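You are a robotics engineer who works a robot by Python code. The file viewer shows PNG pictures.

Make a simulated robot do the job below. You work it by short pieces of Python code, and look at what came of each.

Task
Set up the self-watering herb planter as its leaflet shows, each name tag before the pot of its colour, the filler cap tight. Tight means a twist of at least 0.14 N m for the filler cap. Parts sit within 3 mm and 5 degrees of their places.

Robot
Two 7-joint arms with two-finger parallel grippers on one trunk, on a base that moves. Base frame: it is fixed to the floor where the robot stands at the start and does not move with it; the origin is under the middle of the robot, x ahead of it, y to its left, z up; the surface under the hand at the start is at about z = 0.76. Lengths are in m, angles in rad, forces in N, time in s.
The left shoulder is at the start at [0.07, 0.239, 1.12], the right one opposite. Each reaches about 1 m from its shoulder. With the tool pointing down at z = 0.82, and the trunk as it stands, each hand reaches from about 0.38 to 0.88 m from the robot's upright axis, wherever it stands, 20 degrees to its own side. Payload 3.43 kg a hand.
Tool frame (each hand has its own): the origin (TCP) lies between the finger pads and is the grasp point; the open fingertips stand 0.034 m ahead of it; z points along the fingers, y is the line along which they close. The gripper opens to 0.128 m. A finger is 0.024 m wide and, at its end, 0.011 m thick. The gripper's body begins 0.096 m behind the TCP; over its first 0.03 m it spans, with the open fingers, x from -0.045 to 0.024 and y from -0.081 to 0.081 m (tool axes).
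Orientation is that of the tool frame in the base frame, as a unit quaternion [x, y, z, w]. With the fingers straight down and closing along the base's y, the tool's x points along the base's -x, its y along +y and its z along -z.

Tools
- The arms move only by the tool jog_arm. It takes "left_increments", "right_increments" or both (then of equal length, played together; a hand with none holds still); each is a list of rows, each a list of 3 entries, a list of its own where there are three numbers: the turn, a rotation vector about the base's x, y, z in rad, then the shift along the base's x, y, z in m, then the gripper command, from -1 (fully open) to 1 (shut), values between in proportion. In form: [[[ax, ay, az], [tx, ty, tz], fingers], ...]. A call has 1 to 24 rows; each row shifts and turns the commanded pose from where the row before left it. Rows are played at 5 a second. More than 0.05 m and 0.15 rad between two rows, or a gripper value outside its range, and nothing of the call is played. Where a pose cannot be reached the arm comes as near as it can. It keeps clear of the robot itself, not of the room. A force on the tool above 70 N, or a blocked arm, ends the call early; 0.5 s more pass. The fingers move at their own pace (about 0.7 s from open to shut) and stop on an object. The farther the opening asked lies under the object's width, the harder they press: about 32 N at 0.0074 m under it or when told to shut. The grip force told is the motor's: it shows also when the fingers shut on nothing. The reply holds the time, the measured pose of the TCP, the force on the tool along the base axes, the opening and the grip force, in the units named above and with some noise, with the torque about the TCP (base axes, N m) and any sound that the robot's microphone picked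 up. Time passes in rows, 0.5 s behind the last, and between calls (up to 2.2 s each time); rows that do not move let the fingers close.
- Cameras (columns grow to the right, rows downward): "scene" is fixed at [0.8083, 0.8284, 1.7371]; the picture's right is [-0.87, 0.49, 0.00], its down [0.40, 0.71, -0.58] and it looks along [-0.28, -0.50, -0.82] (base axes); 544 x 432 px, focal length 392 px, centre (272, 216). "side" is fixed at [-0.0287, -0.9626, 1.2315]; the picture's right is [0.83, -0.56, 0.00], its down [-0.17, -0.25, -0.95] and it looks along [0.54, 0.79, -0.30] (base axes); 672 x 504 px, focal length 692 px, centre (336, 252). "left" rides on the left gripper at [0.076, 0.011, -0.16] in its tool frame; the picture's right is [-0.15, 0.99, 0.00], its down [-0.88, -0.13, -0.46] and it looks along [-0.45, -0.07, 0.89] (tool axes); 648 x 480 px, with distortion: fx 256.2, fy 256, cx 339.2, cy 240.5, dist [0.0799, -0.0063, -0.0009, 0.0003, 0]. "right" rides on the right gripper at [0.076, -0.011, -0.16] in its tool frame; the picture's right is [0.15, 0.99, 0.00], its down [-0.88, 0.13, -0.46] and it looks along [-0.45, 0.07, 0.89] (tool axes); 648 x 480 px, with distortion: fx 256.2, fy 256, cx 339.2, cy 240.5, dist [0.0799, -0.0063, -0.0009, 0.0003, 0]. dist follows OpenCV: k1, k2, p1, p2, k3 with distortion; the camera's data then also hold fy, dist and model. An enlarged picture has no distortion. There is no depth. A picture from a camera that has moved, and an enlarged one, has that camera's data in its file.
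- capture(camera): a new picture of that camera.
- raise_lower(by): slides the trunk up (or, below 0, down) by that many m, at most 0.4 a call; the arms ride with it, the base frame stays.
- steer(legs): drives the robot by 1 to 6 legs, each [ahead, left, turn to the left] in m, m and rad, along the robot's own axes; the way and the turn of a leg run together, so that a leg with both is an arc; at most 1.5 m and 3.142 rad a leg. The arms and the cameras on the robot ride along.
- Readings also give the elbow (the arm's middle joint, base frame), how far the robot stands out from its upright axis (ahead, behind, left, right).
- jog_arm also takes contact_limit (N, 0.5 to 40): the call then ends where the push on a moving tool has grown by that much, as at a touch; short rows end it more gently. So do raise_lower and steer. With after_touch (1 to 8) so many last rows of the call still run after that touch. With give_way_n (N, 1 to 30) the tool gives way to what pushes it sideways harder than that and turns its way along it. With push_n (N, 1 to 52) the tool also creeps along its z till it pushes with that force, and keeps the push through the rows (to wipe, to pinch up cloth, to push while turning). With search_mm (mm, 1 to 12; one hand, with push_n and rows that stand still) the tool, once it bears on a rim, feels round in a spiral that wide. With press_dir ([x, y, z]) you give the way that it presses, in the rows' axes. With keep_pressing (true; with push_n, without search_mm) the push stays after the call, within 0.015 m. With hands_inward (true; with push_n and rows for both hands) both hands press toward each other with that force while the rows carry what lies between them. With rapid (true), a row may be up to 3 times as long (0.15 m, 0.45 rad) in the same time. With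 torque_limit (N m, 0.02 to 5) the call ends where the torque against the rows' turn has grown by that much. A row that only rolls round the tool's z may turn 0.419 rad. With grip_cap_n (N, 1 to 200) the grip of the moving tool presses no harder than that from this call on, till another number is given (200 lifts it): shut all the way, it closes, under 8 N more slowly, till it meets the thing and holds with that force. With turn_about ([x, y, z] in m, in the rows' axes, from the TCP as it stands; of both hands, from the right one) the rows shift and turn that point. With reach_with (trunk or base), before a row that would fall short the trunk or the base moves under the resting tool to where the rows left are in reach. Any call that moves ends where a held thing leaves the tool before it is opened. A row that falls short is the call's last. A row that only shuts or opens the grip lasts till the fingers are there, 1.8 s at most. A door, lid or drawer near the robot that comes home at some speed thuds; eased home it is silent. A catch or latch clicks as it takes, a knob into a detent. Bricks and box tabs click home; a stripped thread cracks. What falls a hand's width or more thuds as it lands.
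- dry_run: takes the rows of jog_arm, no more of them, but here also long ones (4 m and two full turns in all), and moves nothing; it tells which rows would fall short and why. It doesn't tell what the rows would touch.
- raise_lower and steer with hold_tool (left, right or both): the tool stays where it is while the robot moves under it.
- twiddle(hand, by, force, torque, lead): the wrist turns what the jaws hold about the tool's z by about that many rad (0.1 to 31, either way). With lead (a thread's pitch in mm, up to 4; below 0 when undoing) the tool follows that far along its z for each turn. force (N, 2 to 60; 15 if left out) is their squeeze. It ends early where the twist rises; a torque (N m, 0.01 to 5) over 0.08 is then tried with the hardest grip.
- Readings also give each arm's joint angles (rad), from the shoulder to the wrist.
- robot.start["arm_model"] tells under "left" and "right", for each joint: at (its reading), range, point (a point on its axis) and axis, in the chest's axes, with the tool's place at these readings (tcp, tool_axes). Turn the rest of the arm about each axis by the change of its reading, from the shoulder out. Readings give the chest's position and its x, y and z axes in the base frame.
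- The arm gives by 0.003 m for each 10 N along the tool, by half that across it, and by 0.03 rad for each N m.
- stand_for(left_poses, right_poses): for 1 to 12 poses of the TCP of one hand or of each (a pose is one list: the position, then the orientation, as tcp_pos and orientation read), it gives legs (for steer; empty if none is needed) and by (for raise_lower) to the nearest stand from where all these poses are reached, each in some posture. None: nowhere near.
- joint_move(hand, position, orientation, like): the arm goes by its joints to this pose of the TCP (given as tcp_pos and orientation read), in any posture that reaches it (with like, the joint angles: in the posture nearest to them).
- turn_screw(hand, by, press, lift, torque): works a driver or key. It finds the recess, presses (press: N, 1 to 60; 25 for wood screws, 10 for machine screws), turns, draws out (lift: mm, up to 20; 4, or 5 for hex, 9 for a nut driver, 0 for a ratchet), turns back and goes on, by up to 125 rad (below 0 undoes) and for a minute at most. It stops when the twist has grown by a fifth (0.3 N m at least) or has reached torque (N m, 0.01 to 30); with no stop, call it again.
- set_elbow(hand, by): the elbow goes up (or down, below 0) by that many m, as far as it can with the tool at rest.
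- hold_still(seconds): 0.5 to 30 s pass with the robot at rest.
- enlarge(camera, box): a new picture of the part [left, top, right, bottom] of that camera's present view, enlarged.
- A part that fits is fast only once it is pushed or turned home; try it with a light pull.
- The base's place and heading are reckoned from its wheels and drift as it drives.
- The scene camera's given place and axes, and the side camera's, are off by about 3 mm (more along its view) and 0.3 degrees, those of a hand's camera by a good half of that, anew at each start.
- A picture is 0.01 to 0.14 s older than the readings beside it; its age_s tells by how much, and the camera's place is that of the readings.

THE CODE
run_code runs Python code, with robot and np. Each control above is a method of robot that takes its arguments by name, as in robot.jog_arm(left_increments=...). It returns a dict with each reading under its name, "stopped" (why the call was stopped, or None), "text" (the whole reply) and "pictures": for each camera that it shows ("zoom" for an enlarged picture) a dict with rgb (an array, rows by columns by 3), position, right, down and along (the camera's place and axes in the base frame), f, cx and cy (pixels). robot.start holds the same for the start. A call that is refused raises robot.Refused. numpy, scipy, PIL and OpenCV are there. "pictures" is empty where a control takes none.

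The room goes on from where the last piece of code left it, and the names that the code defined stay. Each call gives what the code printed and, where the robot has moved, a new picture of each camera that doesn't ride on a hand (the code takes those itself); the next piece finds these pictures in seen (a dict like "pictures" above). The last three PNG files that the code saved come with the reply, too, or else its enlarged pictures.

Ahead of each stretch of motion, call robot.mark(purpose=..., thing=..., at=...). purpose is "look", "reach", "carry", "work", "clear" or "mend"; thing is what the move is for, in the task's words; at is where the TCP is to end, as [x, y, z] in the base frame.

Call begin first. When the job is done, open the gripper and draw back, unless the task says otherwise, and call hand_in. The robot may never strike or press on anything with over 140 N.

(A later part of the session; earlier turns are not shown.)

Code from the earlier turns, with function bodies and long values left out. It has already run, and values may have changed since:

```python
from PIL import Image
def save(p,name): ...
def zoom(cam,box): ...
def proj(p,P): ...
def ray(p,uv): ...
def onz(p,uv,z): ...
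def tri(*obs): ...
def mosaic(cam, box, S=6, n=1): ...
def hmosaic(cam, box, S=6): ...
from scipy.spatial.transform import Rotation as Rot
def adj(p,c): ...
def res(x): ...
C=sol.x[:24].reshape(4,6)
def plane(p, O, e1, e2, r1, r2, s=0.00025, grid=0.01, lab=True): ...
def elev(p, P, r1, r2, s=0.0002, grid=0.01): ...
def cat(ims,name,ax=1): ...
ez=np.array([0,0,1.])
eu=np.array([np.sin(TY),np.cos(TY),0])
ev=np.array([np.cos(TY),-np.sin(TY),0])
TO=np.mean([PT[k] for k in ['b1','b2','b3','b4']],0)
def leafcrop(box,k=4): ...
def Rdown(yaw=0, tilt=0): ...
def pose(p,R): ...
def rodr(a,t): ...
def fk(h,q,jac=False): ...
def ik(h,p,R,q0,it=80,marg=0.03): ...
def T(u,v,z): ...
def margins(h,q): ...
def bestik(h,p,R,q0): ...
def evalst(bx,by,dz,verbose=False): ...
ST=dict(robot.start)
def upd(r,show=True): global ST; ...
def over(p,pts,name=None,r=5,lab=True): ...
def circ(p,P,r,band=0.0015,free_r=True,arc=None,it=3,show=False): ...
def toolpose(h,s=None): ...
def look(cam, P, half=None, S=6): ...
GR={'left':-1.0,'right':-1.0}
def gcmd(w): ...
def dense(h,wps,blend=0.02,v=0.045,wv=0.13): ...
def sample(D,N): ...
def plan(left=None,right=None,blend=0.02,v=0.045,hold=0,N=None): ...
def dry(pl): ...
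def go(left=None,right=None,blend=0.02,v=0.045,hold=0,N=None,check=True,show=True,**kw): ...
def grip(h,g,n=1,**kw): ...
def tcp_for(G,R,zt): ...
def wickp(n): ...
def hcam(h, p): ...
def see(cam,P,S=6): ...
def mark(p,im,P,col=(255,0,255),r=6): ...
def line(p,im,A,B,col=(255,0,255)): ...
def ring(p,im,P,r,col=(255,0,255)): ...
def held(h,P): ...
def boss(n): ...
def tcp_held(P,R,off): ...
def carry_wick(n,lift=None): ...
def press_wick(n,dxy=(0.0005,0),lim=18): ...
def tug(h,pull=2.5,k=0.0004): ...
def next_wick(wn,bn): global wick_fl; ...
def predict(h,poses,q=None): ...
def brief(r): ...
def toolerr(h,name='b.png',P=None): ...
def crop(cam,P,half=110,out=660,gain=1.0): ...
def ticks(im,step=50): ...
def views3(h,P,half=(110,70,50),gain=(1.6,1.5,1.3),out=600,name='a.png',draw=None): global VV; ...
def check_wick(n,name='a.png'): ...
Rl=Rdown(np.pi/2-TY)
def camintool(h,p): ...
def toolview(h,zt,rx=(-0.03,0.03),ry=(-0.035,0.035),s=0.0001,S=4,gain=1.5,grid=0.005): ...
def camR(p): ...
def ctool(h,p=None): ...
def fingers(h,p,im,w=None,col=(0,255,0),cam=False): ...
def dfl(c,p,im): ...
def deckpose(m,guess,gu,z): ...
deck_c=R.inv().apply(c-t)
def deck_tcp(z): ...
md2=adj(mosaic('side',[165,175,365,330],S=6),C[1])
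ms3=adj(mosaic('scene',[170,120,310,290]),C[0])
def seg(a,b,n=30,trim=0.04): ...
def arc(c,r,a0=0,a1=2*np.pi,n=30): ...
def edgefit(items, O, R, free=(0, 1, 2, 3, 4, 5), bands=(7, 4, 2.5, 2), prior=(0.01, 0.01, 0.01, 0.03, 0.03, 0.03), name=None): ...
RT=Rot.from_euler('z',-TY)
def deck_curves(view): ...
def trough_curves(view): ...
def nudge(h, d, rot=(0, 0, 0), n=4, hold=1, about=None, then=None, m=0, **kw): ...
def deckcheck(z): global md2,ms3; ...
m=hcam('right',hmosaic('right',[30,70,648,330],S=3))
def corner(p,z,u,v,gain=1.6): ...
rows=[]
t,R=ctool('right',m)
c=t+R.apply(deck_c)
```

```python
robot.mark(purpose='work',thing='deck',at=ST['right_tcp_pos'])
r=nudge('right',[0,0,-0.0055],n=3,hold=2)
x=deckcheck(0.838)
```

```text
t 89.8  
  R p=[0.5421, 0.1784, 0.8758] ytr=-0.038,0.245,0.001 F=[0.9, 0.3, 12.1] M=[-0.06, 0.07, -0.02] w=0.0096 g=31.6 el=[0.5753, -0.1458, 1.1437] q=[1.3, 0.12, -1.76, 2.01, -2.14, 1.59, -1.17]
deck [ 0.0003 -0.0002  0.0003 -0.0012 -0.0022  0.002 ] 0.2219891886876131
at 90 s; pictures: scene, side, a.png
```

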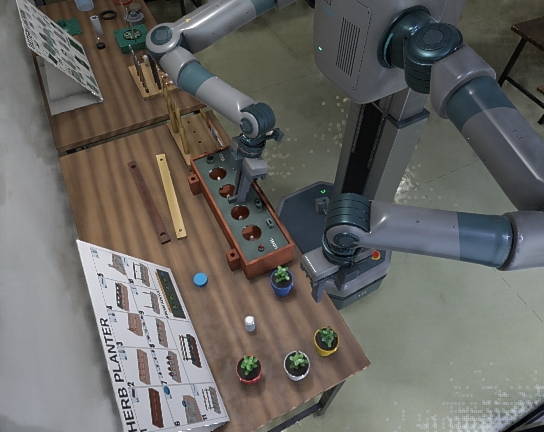

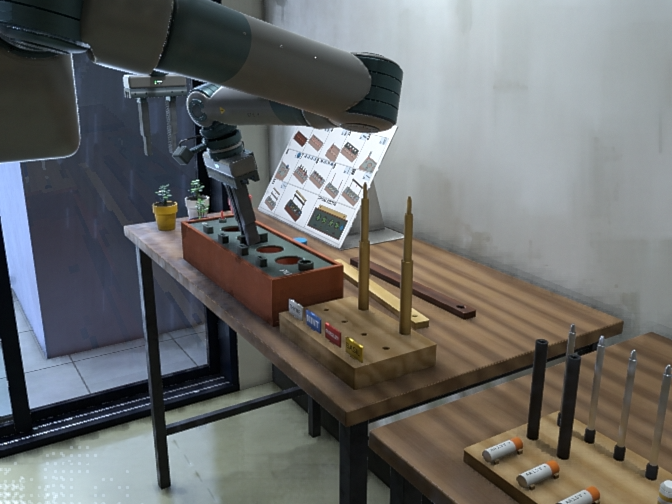

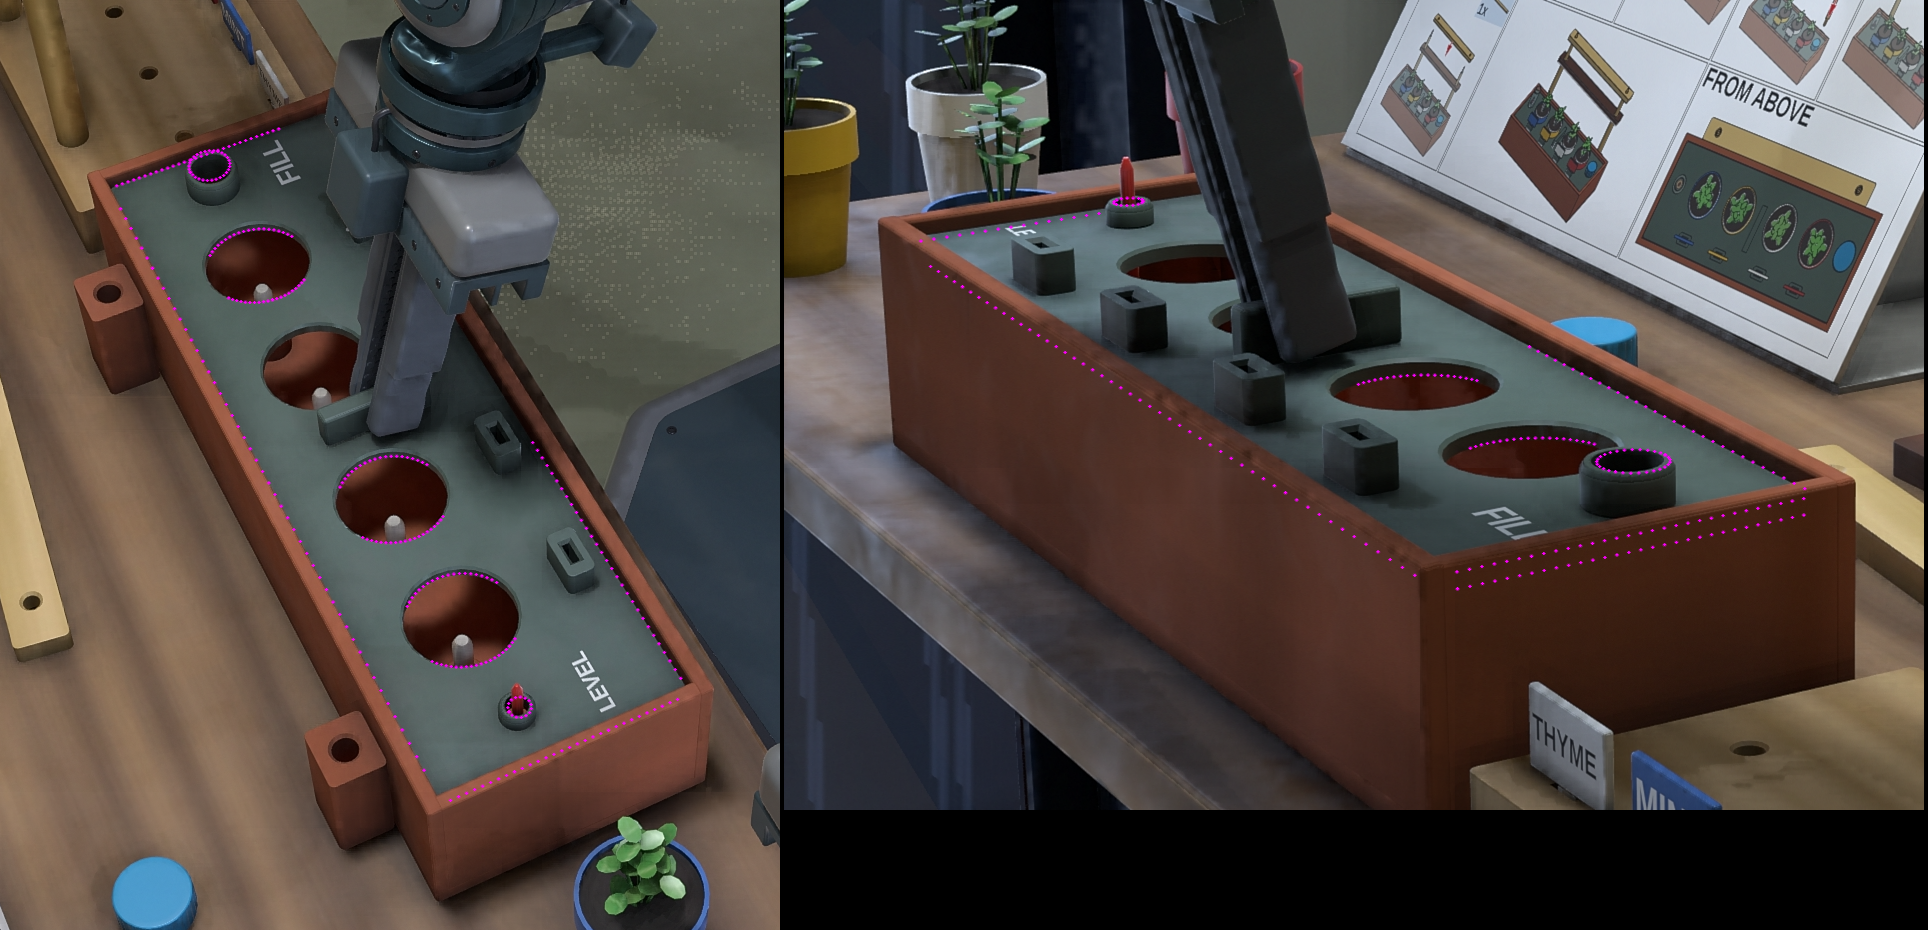

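```python
ACT=['left','right']
robot.mark(purpose='clear',thing='deck',at=[0.50,-0.31,0.97])
r=upd(robot.jog_arm(right_increments=[[[0,0,0],[0,0,0.004],1],[[0,0,0],[0,0,0],1],[[0,0,0],[0,0,0],gcmd(0.03)],[[0,0,0],[0,0,0],gcmd(0.03)]])); GR['right']=gcmd(0.03)
GL=np.array([0.6836,0.502,0])+[0.002,-0.002,0]
robot.mark(purpose='reach',thing='sight glass',at=[GL[0],GL[1],0.818])
t,R=toolpose('right'); Rt=Rdown(-np.pi/2-0.04)
r=go(right=[([t[0]-0.004,t[1],0.93],R,None,0.03),([0.515,0.05,0.96],Rdown(-0.1,0.12)),([0.505,-0.17,0.96],Rdown(-0.3,0.0)),([0.50,-0.31,0.97],Rdown(-1.0),gcmd(0.025))],
     left=[([0.66,0.515,0.95],Rl),(GL+ez*0.90,Rl),(GL+ez*0.858,Rl,None,0.025)],hold=1)
def dgl(c,p,im):
    fingers('left',p,im,cam=(c=='left')); ring(p,im,GL+ez*0.812,0.008); ring(p,im,GL+ez*0.808,0.0118); ring(p,im,GL+ez*0.76,0.0118)
views3('left',GL+ez*0.805,half=(230,150,110),gain=(1,1.3,1.2),draw=dgl)
```

```text
t 90.9  
  L p=[0.5323, 0.5809, 0.9896] ytr=1.534,-0.006,-0.003 F=[-0.8, 0.0, -0.4] M=[-0.03, -0.03, -0.02] w=0.0454 g=0.0 el=[0.2488, 0.7709, 1.2423] q=[1.19, 1.43, -1.26, 2.14, -1.65, 1.54, -0.91]
  R p=[0.5415, 0.1789, 0.8746] ytr=-0.038,0.243,0.001 F=[0.0, -0.3, 0.1] M=[0.05, 0.01, -0.02] w=0.0298 g=0.0 el=[0.5734, -0.1448, 1.1432] q=[1.29, 0.12, -1.76, 2.01, -2.14, 1.59, -1.16]
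t 96.0  
  L p=[0.6855, 0.5002, 0.8583] ytr=1.534,0.003,-0.003 F=[-0.7, 0.3, 0.1] M=[0.02, -0.01, 0.03] w=0.0454 g=0.1 el=[0.4018, 0.6859, 1.1475] q=[1.1, 0.97, -1.34, 1.66, -1.85, 1.43, -0.92]
  R p=[0.5, -0.3119, 0.9713] ytr=-0.999,0.003,0.004 F=[-0.7, 0.1, -0.8] M=[-0.01, -0.01, 0.0] w=0.0257 g=0.1 el=[0.2571, -0.5485, 1.2469] q=[1.36, 1.42, -1.53, 2.29, -1.71, 1.46, -1.27]
at 96 s; pictures: scene, side, a.png
```

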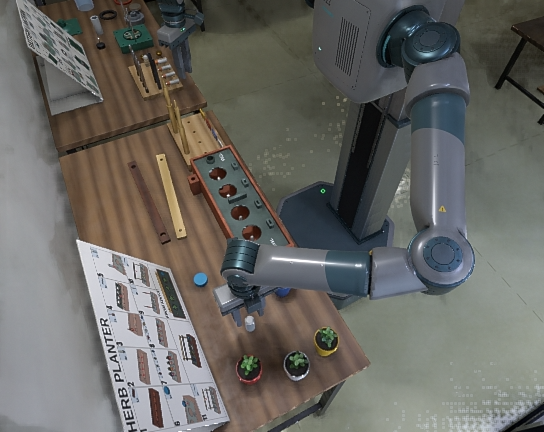

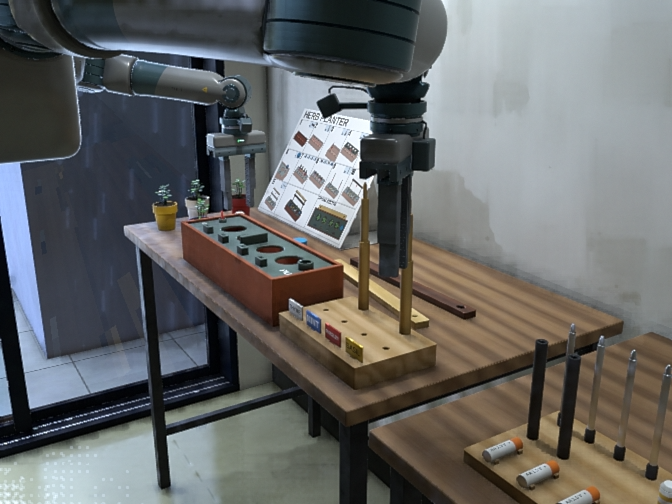

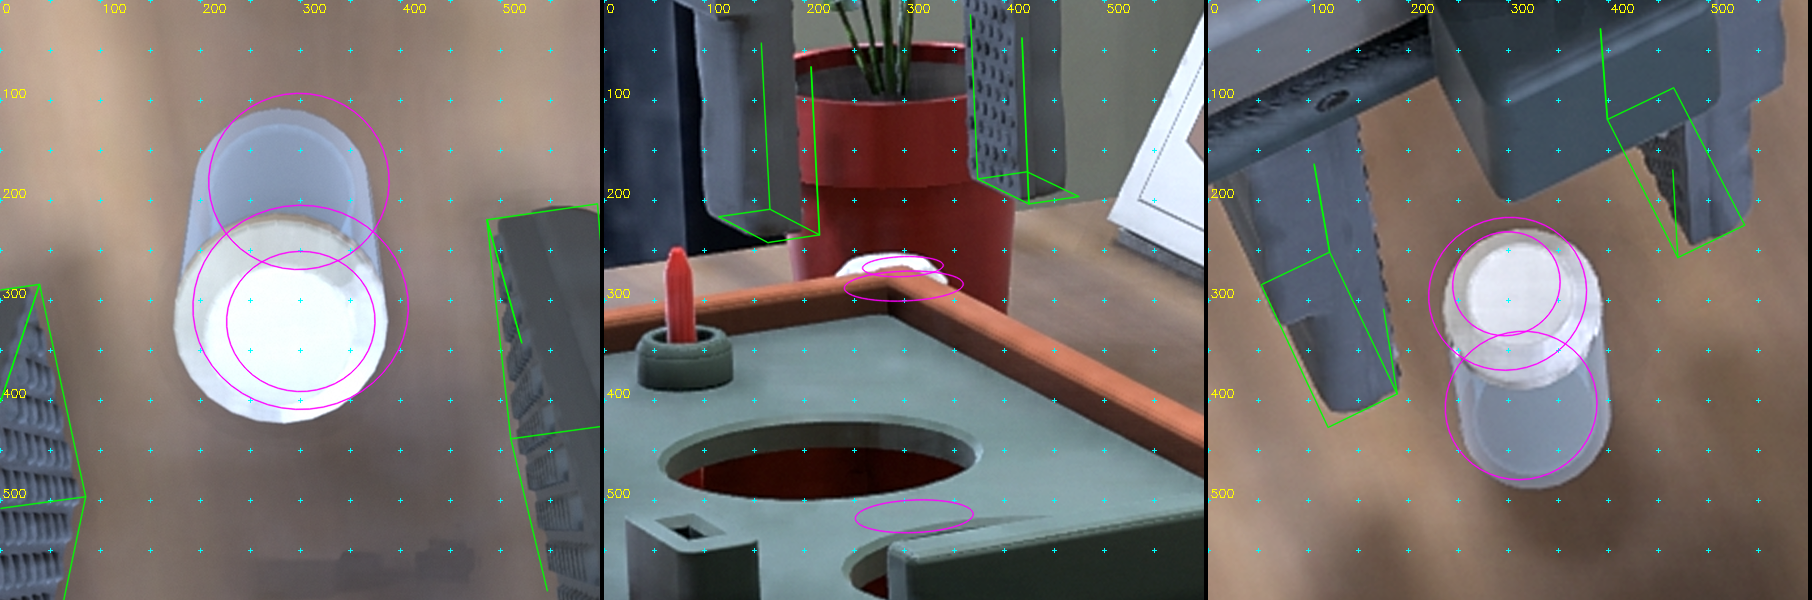

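```python
ACT=['left']
p=VV['left']; t,R=ctool('left',p)
Pg,rr,inl=circ(p,GL+ez*0.809+[0.002,0.0013,0],0.0118,band=0.0012,arc=(-0.2,np.pi+0.2)); print(Pg,rr,inl,'off',Pg-t)
tr,R=toolpose('left'); a=np.array([*(tr+Pg-t)[:2],0.819])
r=go(left=[(a+[0,0,0.028],Rl,None,0.015),(a,Rl,None,0.014)],blend=0,check=False)
r=grip('left',1.0,grip_cap_n=24)
p=crop('left',Pg,170,600); t,R=ctool('left',p)
Pg,rr,inl=circ(p,[t[0],t[1],0.809],0.0118,band=0.0015,arc=(np.pi*0.25,np.pi*0.75),free_r=False); print(Pg-t,inl); im=ring(p,p['rgb'].copy(),Pg,0.0118); fingers('left',p,im,cam=True); Image.fromarray(im).save('b.png')
gl_b=R.inv().apply([Pg[0],Pg[1],0.76]-t); gl_b[1]=0; gl_b[0]=np.clip(gl_b[0],-0.0015,0.0015); print(gl_b)
LV=T(0.178,0.0003,0.847); OFFL=np.array([0.0018,-0.001,0])
q=tcp_held([*(LV+OFFL)[:2],0.838],Rl,gl_b)
robot.mark(purpose='carry',thing='sight glass',at=q.tolist())
t,R=toolpose('left')
r=go(left=[(t+[0,0,0.01],Rl,None,0.015),([t[0],t[1],0.93],Rl),([0.64,0.39,0.955],Rl),([q[0],q[1],0.955],Rl),(q+[0,0,0.035],Rl,None,0.025),(q+[0,0,0.014],Rl,None,0.012)],blend=0.012,hold=2)
def dgl(c,p,im):
    t,R=ctool('left',p) if c=='left' else toolpose('left'); o=0 if c=='left' else -OFFL
    B=t+R.apply(gl_b)+o; ring(p,im,B,0.0118); ring(p,im,LV+OFFL+o-ez*0.009,0.0085,(0,255,0)); ring(p,im,LV+OFFL+o,0.0052,(0,255,0))
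views3('left',LV+ez*0.005,half=(130,90,70),gain=(1.2,1.3,1.3),draw=dgl)
```

```text
[0.688  0.5009 0.809 ] 0.011711049419717498 0.9875 off [ 0.0001  0.001  -0.0481]
t 97.5  
  L p=[0.6839, 0.5014, 0.8175] ytr=1.534,0.003,0.003 F=[-1.3, 0.4, -0.3] M=[-0.02, -0.02, 0.05] w=0.0454 g=0.1 el=[0.404, 0.6804, 1.1329] q=[1.05, 0.94, -1.36, 1.61, -1.88, 1.37, -0.94]
t 98.4  
  L p=[0.6842, 0.5009, 0.8176] ytr=1.534,0.001,0.004 F=[-0.7, 0.2, -0.6] M=[-0.02, -0.02, -0.01] w=0.0225 g=16.2 el=[0.4064, 0.6793, 1.1342] q=[1.05, 0.94, -1.36, 1.61, -1.88, 1.37, -0.94]
[-0.0003  0.0002 -0.0098] 1.0
[-0.0002  0.      0.0588]
t 101.3  
  L p=[0.5749, 0.3552, 0.9136] ytr=1.534,-0.001,-0.004 F=[0.4, 0.6, 1.1] M=[0.04, -0.04, 0.0] w=0.0224 g=22.1 el=[0.4293, 0.6636, 1.1445] q=[1.12, 0.89, -1.34, 2.16, -1.88, 1.62, -0.37]
at 101 s; pictures: scene, side, b.png, a.png
```

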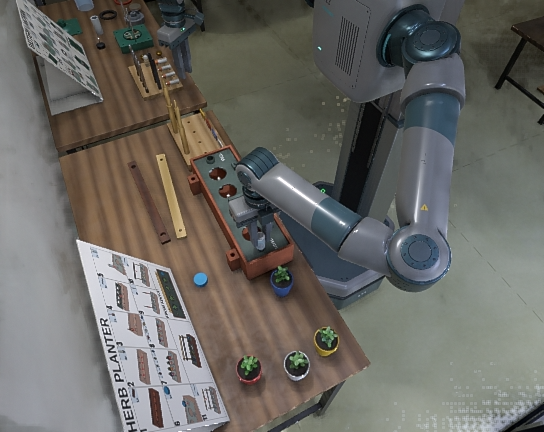

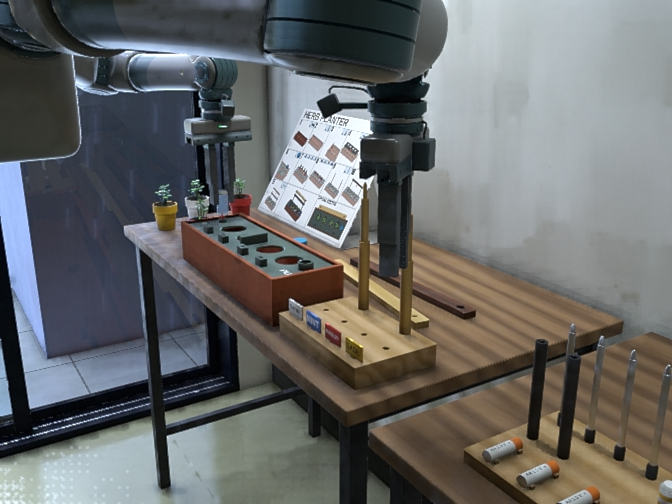

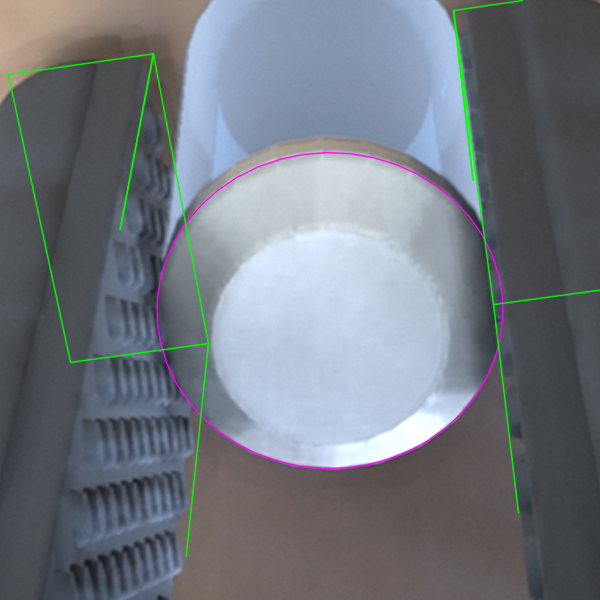

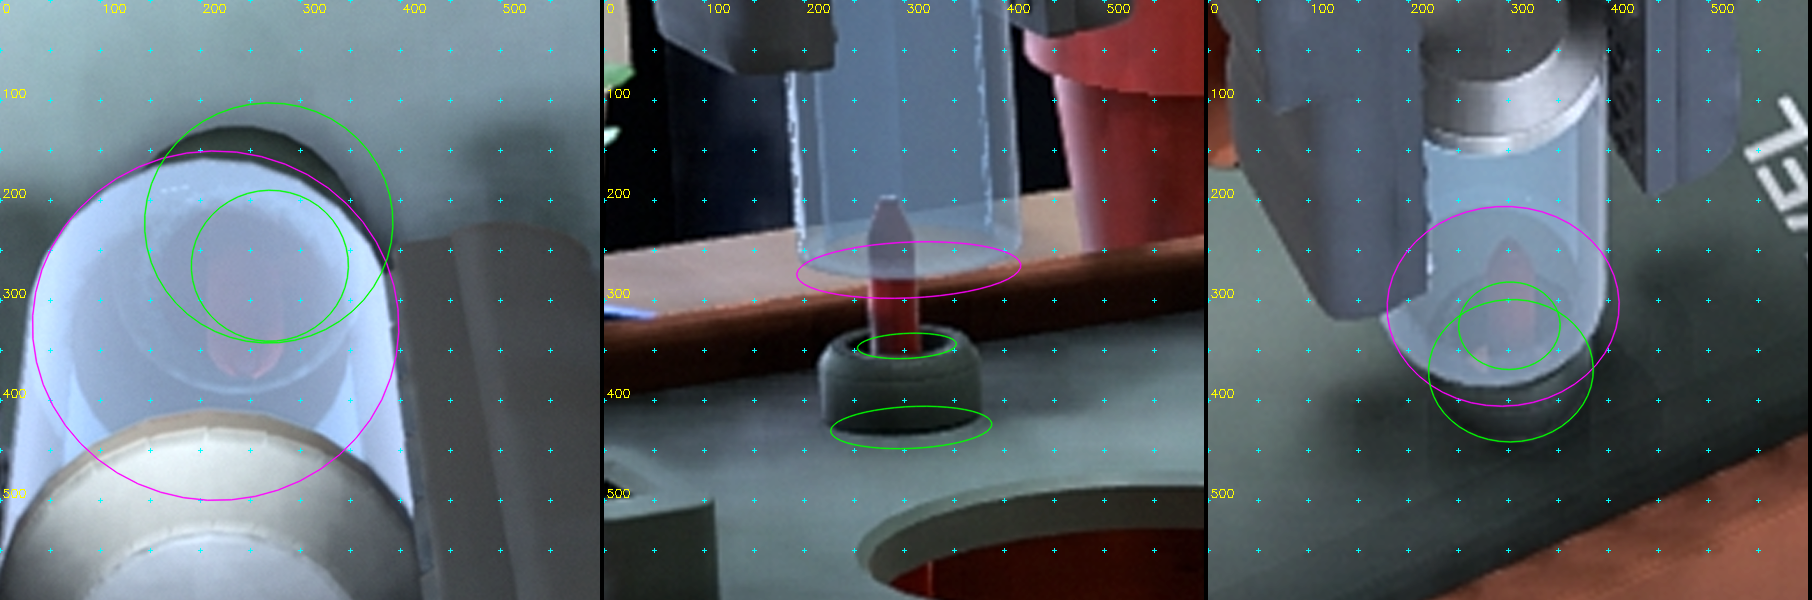

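```python
robot.mark(purpose='work',thing='sight glass',at=(toolpose('left')[0]+[-0.0015,0.0003,-0.018]).tolist())
r=nudge('left',[-0.0015,0.0003,-0.004],n=2,then=[0,0,-0.020],m=6,hold=2,contact_limit=18)
views3('left',LV+ez*0.005,half=(130,90,70),gain=(1.2,1.3,1.3),draw=dgl)
```

```text
t 103.9 ['heard: snap', "stopped in row 10 (left hand): the force on the tool changed by as much as was asked; the commanded pose now lies on the row's line, as far along as the tool got"] STOPPED
  L p=[0.5737, 0.3545, 0.8958] ytr=1.531,-0.001,-0.001 F=[-0.5, -0.7, 2.2] M=[0.0, 0.07, -0.01] w=0.0224 g=22.2 el=[0.4273, 0.6627, 1.1379] q=[1.09, 0.88, -1.36, 2.14, -1.91, 1.59, -0.39]
at 104 s; pictures: scene, side, a.png
```

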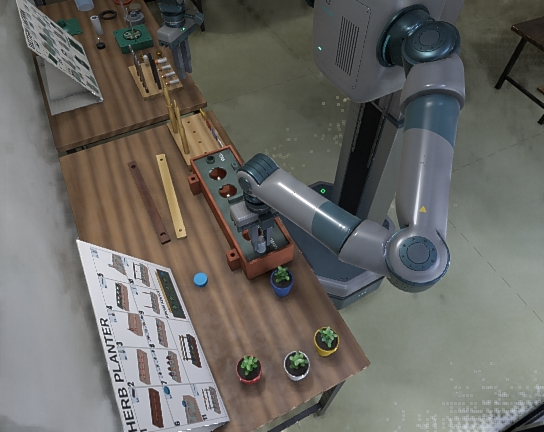

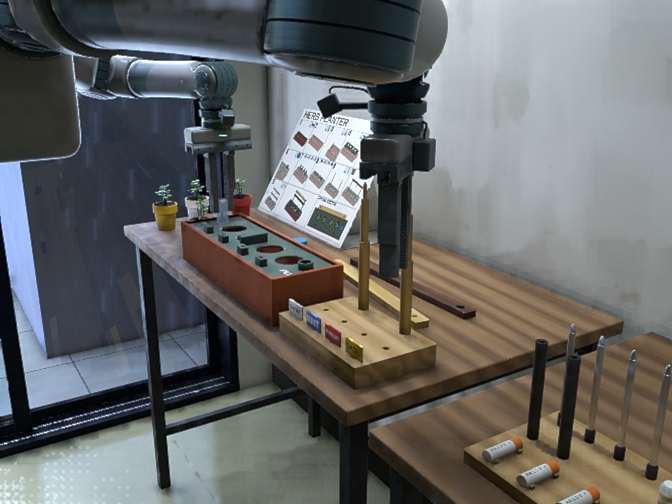

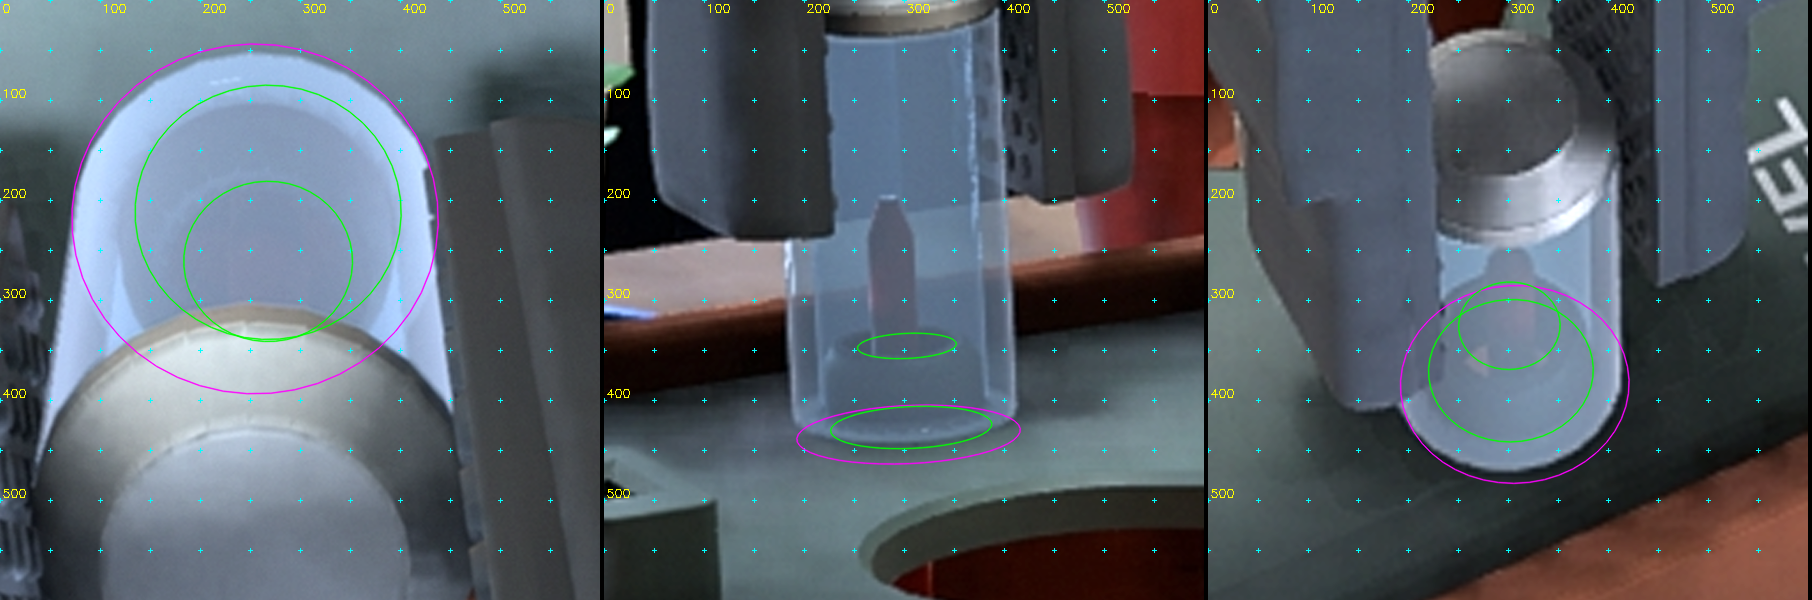

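```python
r=tug('left',1.0,0.00036)
assert r['left_force'][2]<-0.5
t,R=toolpose('left')
robot.mark(purpose='clear',thing='sight glass',at=[t[0],t[1],0.945])
r=grip('left',gcmd(0.046),grip_cap_n=200)
CP=np.array([0.7424,0.3243,0])+[0.0015,-0.001,0]; Rc=Rdown(2.7)
robot.mark(purpose='reach',thing='filler cap',at=[CP[0],CP[1],0.8035])
t,R=toolpose('left')
r=go(left=[([t[0],t[1],0.948],Rl,None,0.03),([0.66,0.34,0.945],Rdown(2.0),gcmd(0.056)),(CP+ez*0.88,Rc),(CP+ez*0.828,Rc,None,0.025)],blend=0.015,hold=2)
def dcp(c,p,im):
    fingers('left',p,im,cam=(c=='left')); ring(p,im,CP+ez*0.7775,0.018); ring(p,im,CP+ez*0.76,0.018)
views3('left',CP+ez*0.785,half=(230,150,110),gain=(1,1.3,1.2),draw=dcp)
p=VV['left']; t,R=ctool('left',p); Pc,rr,inl=circ(p,CP+ez*0.7775,0.018,band=0.003); print(Pc,rr,inl,'off',Pc-t,'ctool-reading',t-toolpose('left')[0])
```

```text
t 104.8  
  L p=[0.5737, 0.3545, 0.8958] ytr=1.534,-0.003,-0.003 F=[-0.9, -1.6, -1.0] M=[-0.03, 0.05, -0.06] w=0.0224 g=21.7 el=[0.4273, 0.6627, 1.1379] q=[1.09, 0.88, -1.36, 2.15, -1.92, 1.59, -0.38]
tug: rose 0.0 Fz -1.0
t 105.4  
  L p=[0.5738, 0.3546, 0.8962] ytr=1.534,-0.001,-0.001 F=[-1.0, 0.6, -0.9] M=[0.0, 0.0, 0.03] w=0.0465 g=0.0 el=[0.4273, 0.6627, 1.1379] q=[1.09, 0.88, -1.36, 2.14, -1.91, 1.59, -0.38]
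t 109.0  
  L p=[0.7445, 0.3213, 0.8272] ytr=2.698,-0.003,-0.007 F=[-0.2, 0.1, 0.0] M=[-0.01, -0.01, 0.0] w=0.0552 g=0.0 el=[0.4951, 0.5527, 1.0905] q=[1.06, 0.56, -1.27, 1.47, -2.0, 1.54, 0.41]
[0.7474 0.3251 0.7775] 0.01793860472650123 0.6666666666666666 off [ 0.0003  0.0018 -0.0493] ctool-reading [ 0.0026  0.002  -0.0004]
at 109 s; pictures: scene, side, a.png
```

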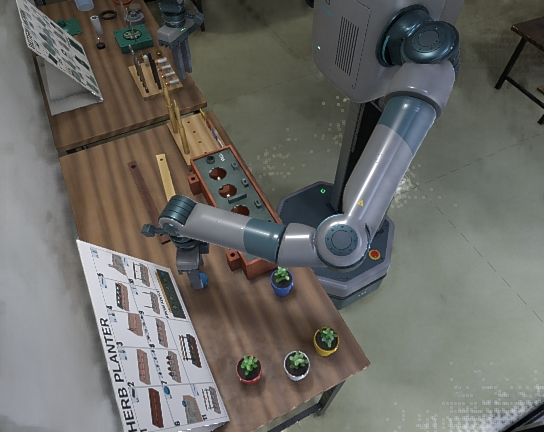

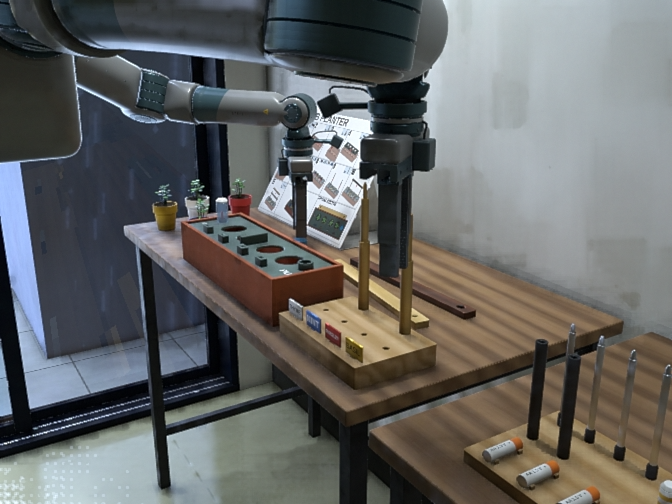

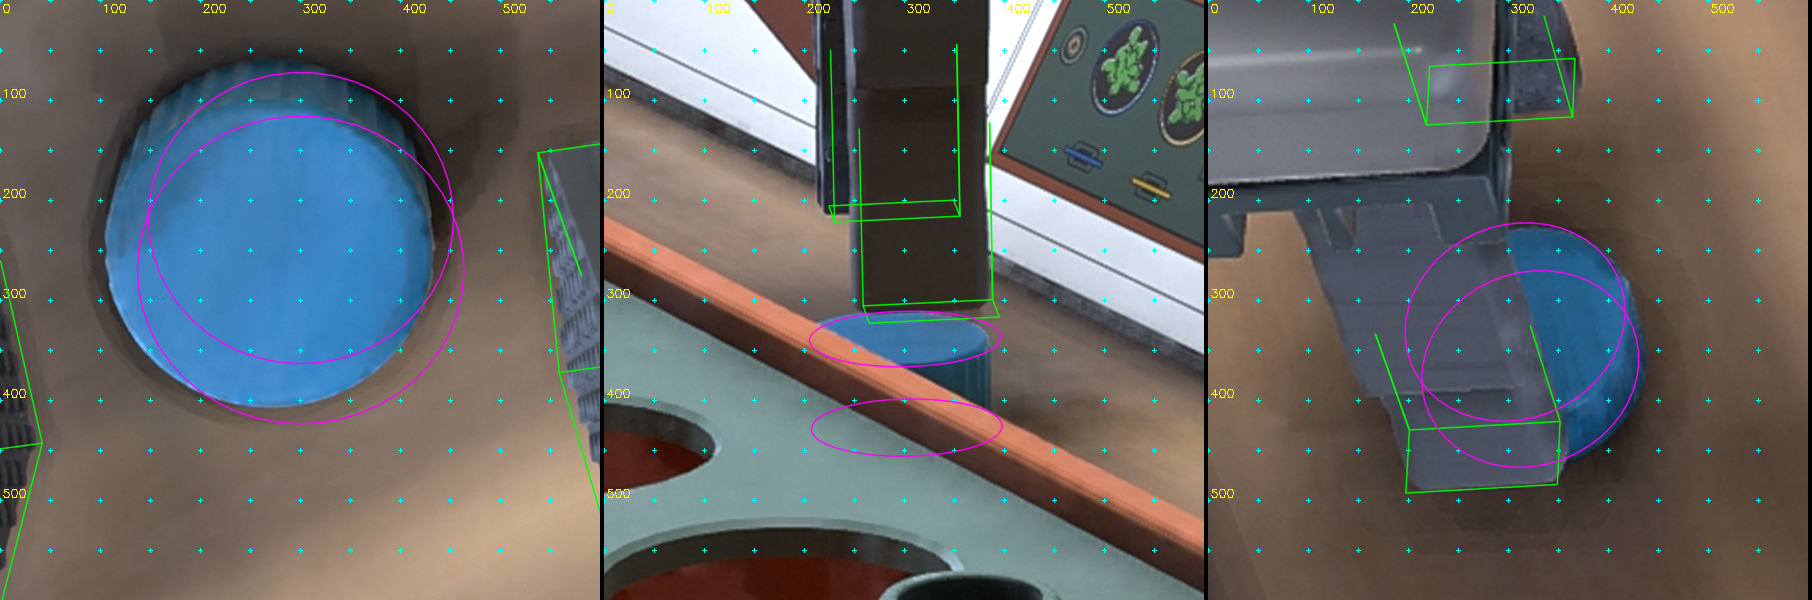

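```python
tr,R=toolpose('left'); a=np.array([*(tr+Pc-t)[:2],0.8026])
r=go(left=[(a+[0,0,0.016],Rc,None,0.008),(a,Rc,None,0.008)],blend=0,check=False,hold=1)
r=grip('left',1.0)
p=crop('left',[a[0],a[1],0.7775],190,600); t,R=ctool('left',p)
Pc,rr,inl=circ(p,[t[0],t[1],0.7775],0.018,band=0.002); print(Pc-t,rr,inl); im=ring(p,p['rgb'].copy(),Pc,rr); fingers('left',p,im,cam=True)
p2=crop('side',[a[0],a[1],0.7775],100,600,1.6); cat([im,fingers('left',p2,ticks(p2['rgb']))],'b.png')
cap_t=R.inv().apply(Pc-t); print('cap top in tool',cap_t); cap_t[1]=0
FN=T(-0.1785,0.0005,0.852); Rc2=Rdown(3.95)
q=tcp_held([*(FN+OFFL)[:2],0.857+0.0175],Rc2,cap_t)
robot.mark(purpose='carry',thing='filler cap',at=(q-[0,0,0.015]).tolist())
t,R=toolpose('left')
r=go(left=[(t+[0,0,0.01],Rc,None,0.015),([t[0]-0.01,t[1]-0.02,0.90],Rdown(2.85)),([0.60,0.07,0.935],Rdown(3.85)),(q+[0,0,0.022],Rc2),(q,Rc2,None,0.015)],blend=0.015,hold=2)
def dcp(c,p,im):
    t,R=ctool('left',p) if c=='left' else toolpose('left'); o=0 if c=='left' else -OFFL
    B=t+R.apply(cap_t)+o; ring(p,im,B,0.018); ring(p,im,B-ez*0.0175,0.018); ring(p,im,FN+OFFL+o-ez*0.013,0.0138,(0,255,0)); ring(p,im,FN+OFFL+o,0.0105,(0,255,0))
views3('left',FN+ez*0.005,half=(190,130,80),gain=(1.3,1.5,1.4),draw=dcp)
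```

```text
t 110.4  
  L p=[0.7448, 0.3247, 0.8025] ytr=2.700,0.002,0.002 F=[0.0, 0.4, -0.6] M=[0.01, 0.04, -0.02] w=0.0552 g=0.0 el=[0.4926, 0.5524, 1.0794] q=[1.03, 0.56, -1.28, 1.43, -2.01, 1.49, 0.38]
t 111.3  
  L p=[0.7453, 0.3248, 0.8024] ytr=2.700,0.002,0.000 F=[0.0, 0.2, -0.4] M=[-0.02, 0.03, -0.02] w=0.0346 g=31.8 el=[0.4932, 0.5506, 1.0833] q=[1.03, 0.56, -1.28, 1.43, -2.01, 1.5, 0.38]
[ 0.0004 -0.0003 -0.0249] 0.017919536198692253 0.6916666666666667
cap top in tool [0.0006 0.0001 0.0249]
t 114.9  
  L p=[0.5601, -0.0016, 0.8997] ytr=-2.336,0.006,0.004 F=[-0.1, -0.5, 1.1] M=[-0.05, 0.0, 0.01] w=0.0346 g=31.8 el=[0.5562, 0.3348, 1.1027] q=[1.16, 0.04, -1.47, 1.76, -1.96, 1.71, 2.47]
at 115 s; pictures: scene, side, b.png, a.png
```

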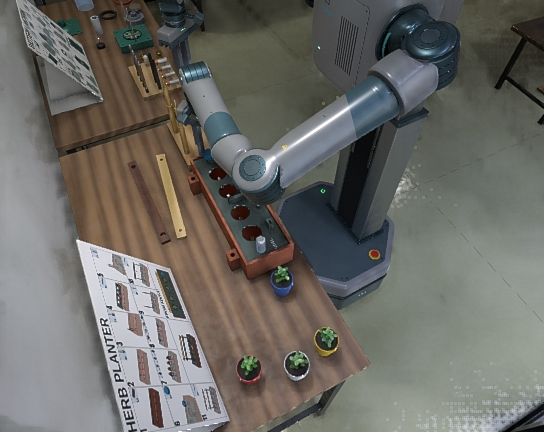

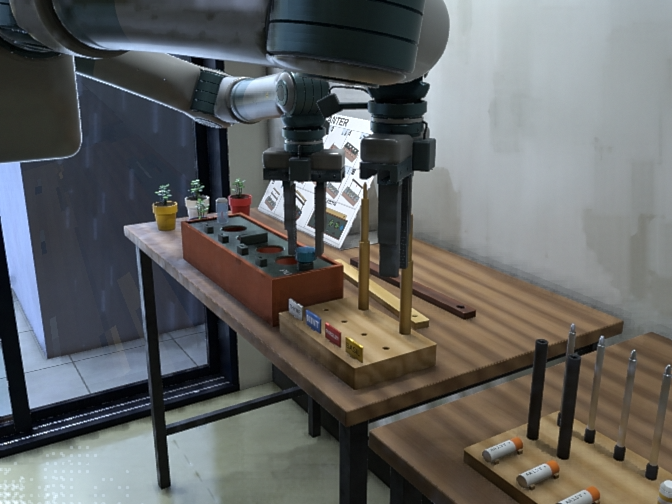

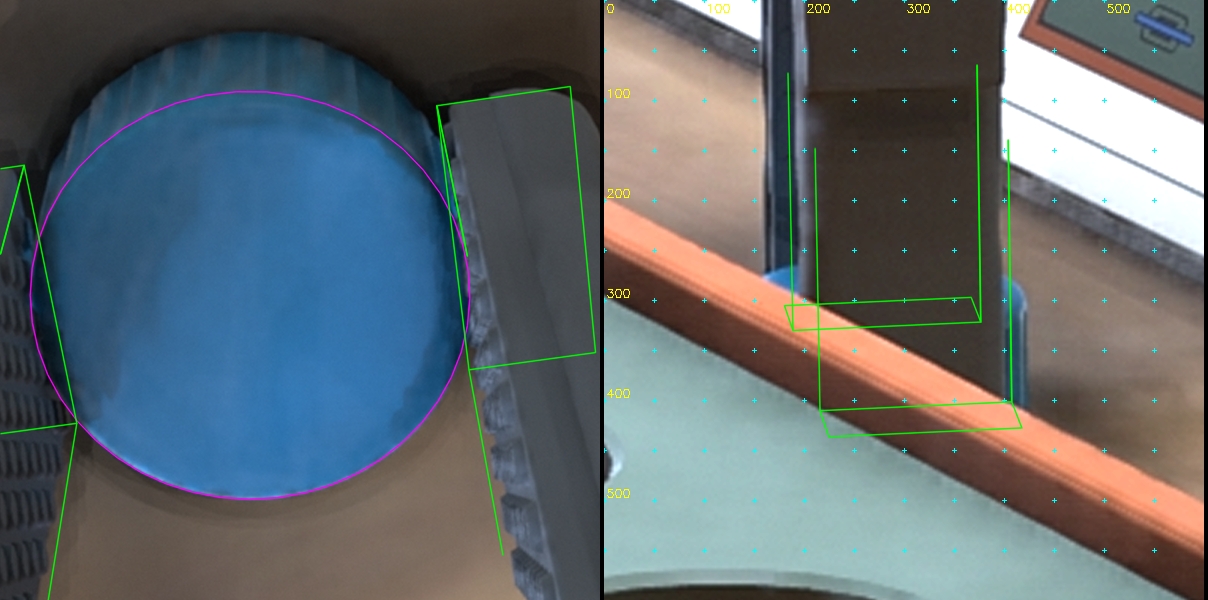

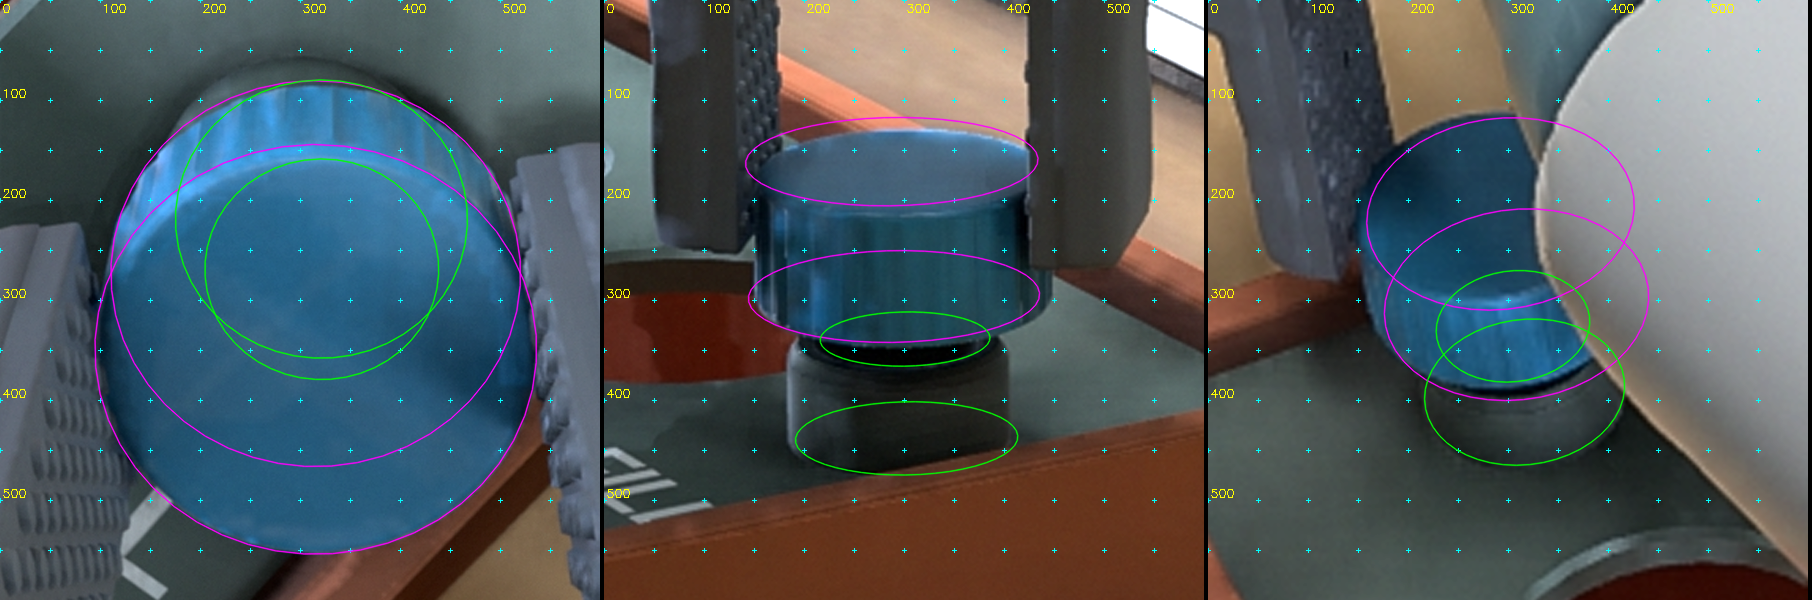

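```python
r=nudge('left',[-0.0003,0.0017,-0.002],rot=(-0.002,0.003,0),about=[0,0,-0.04],n=2,then=[0,0,-0.017],m=7,hold=2,contact_limit=4)
views3('left',FN+ez*0.0,half=(190,130,80),gain=(1.3,1.5,1.4),draw=dcp)
```

```text
t 117.2 ["stopped in row 9 (left hand): the force on the tool changed by as much as was asked; the commanded pose now lies on the row's line, as far along as the tool got"] STOPPED
  L p=[0.5612, -0.0009, 0.8866] ytr=-2.336,0.005,0.002 F=[-0.4, 1.7, 1.0] M=[0.12, 0.01, -0.01] w=0.0346 g=31.9 el=[0.5558, 0.3402, 1.094] q=[1.15, 0.05, -1.48, 1.74, -1.98, 1.7, 2.46]
at 117 s; pictures: scene, side, a.png
```

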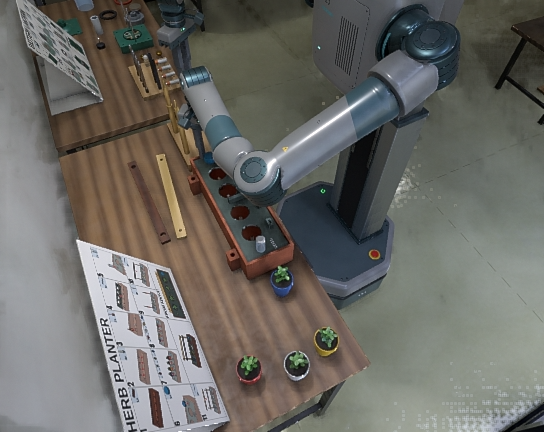

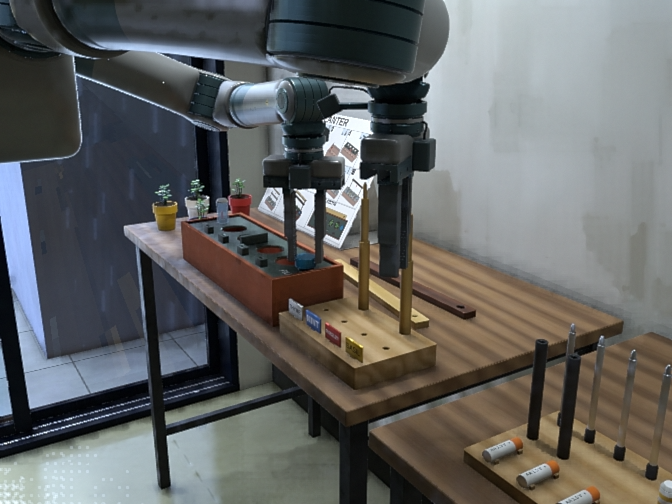

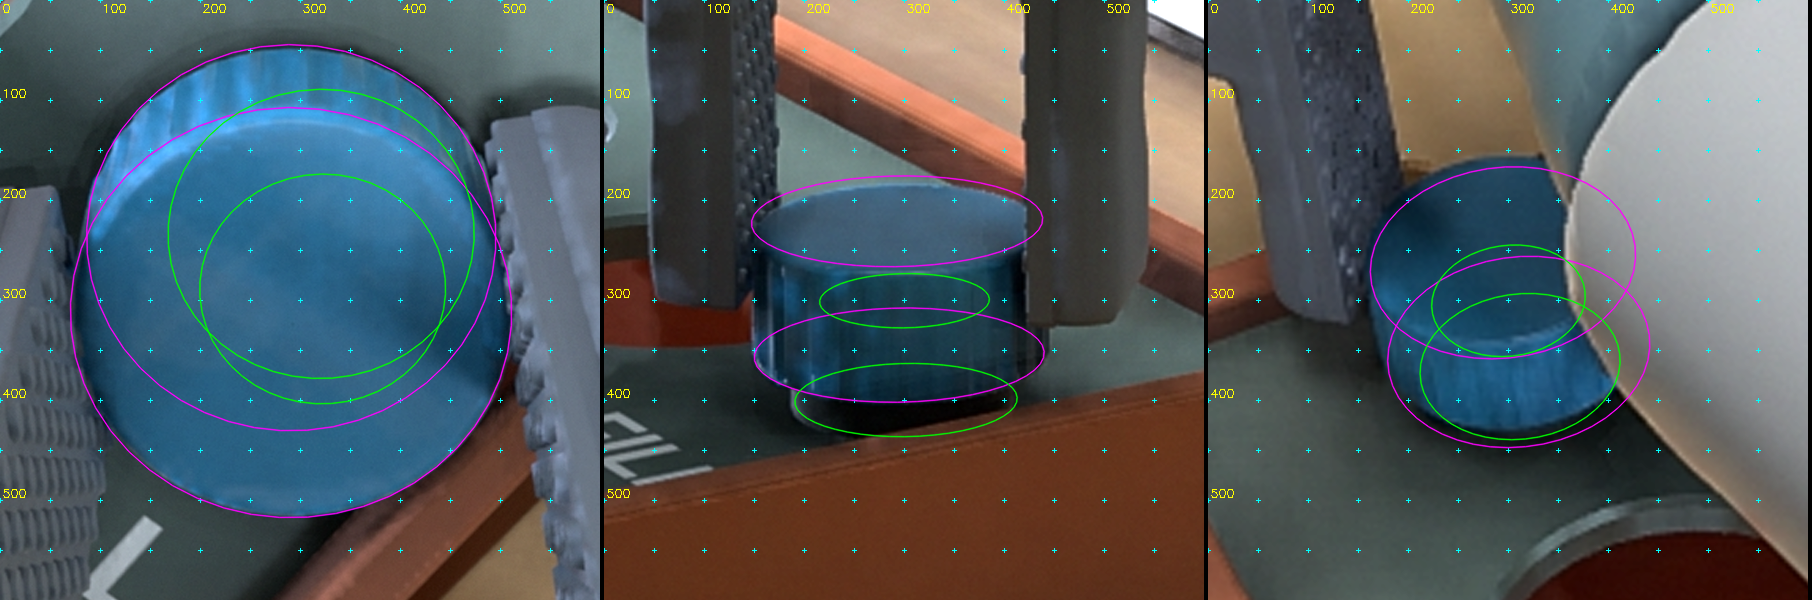

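```python
robot.mark(purpose='work',thing='filler cap',at=ST['left_tcp_pos'])
def turncap(n,step,tl,push=4,**kw):
    t,R=toolpose('left'); ab=R.apply([cap_t[0],0,0.03])
    rows=[[[0,0,-step],[0,0,0],1]]*n
    return upd(robot.jog_arm(left_increments=rows,push_n=push,torque_limit=tl,turn_about=ab.tolist(),**kw))
r=turncap(20,0.15,0.09,grip_cap_n=14)
views3('left',FN+ez*0.0,half=(190,130,80),gain=(1.3,1.5,1.4),draw=dcp)
```

```text
t 121.9  
  L p=[0.5599, -0.002, 0.885] ytr=0.959,-0.001,0.003 F=[-2.1, -1.7, 4.5] M=[-0.03, -0.04, -0.01] w=0.0351 g=14.1 el=[0.5817, 0.3315, 1.181] q=[1.39, 0.03, -1.76, 1.74, -1.78, 1.42, -0.45]
at 122 s; pictures: scene, side, a.png
```

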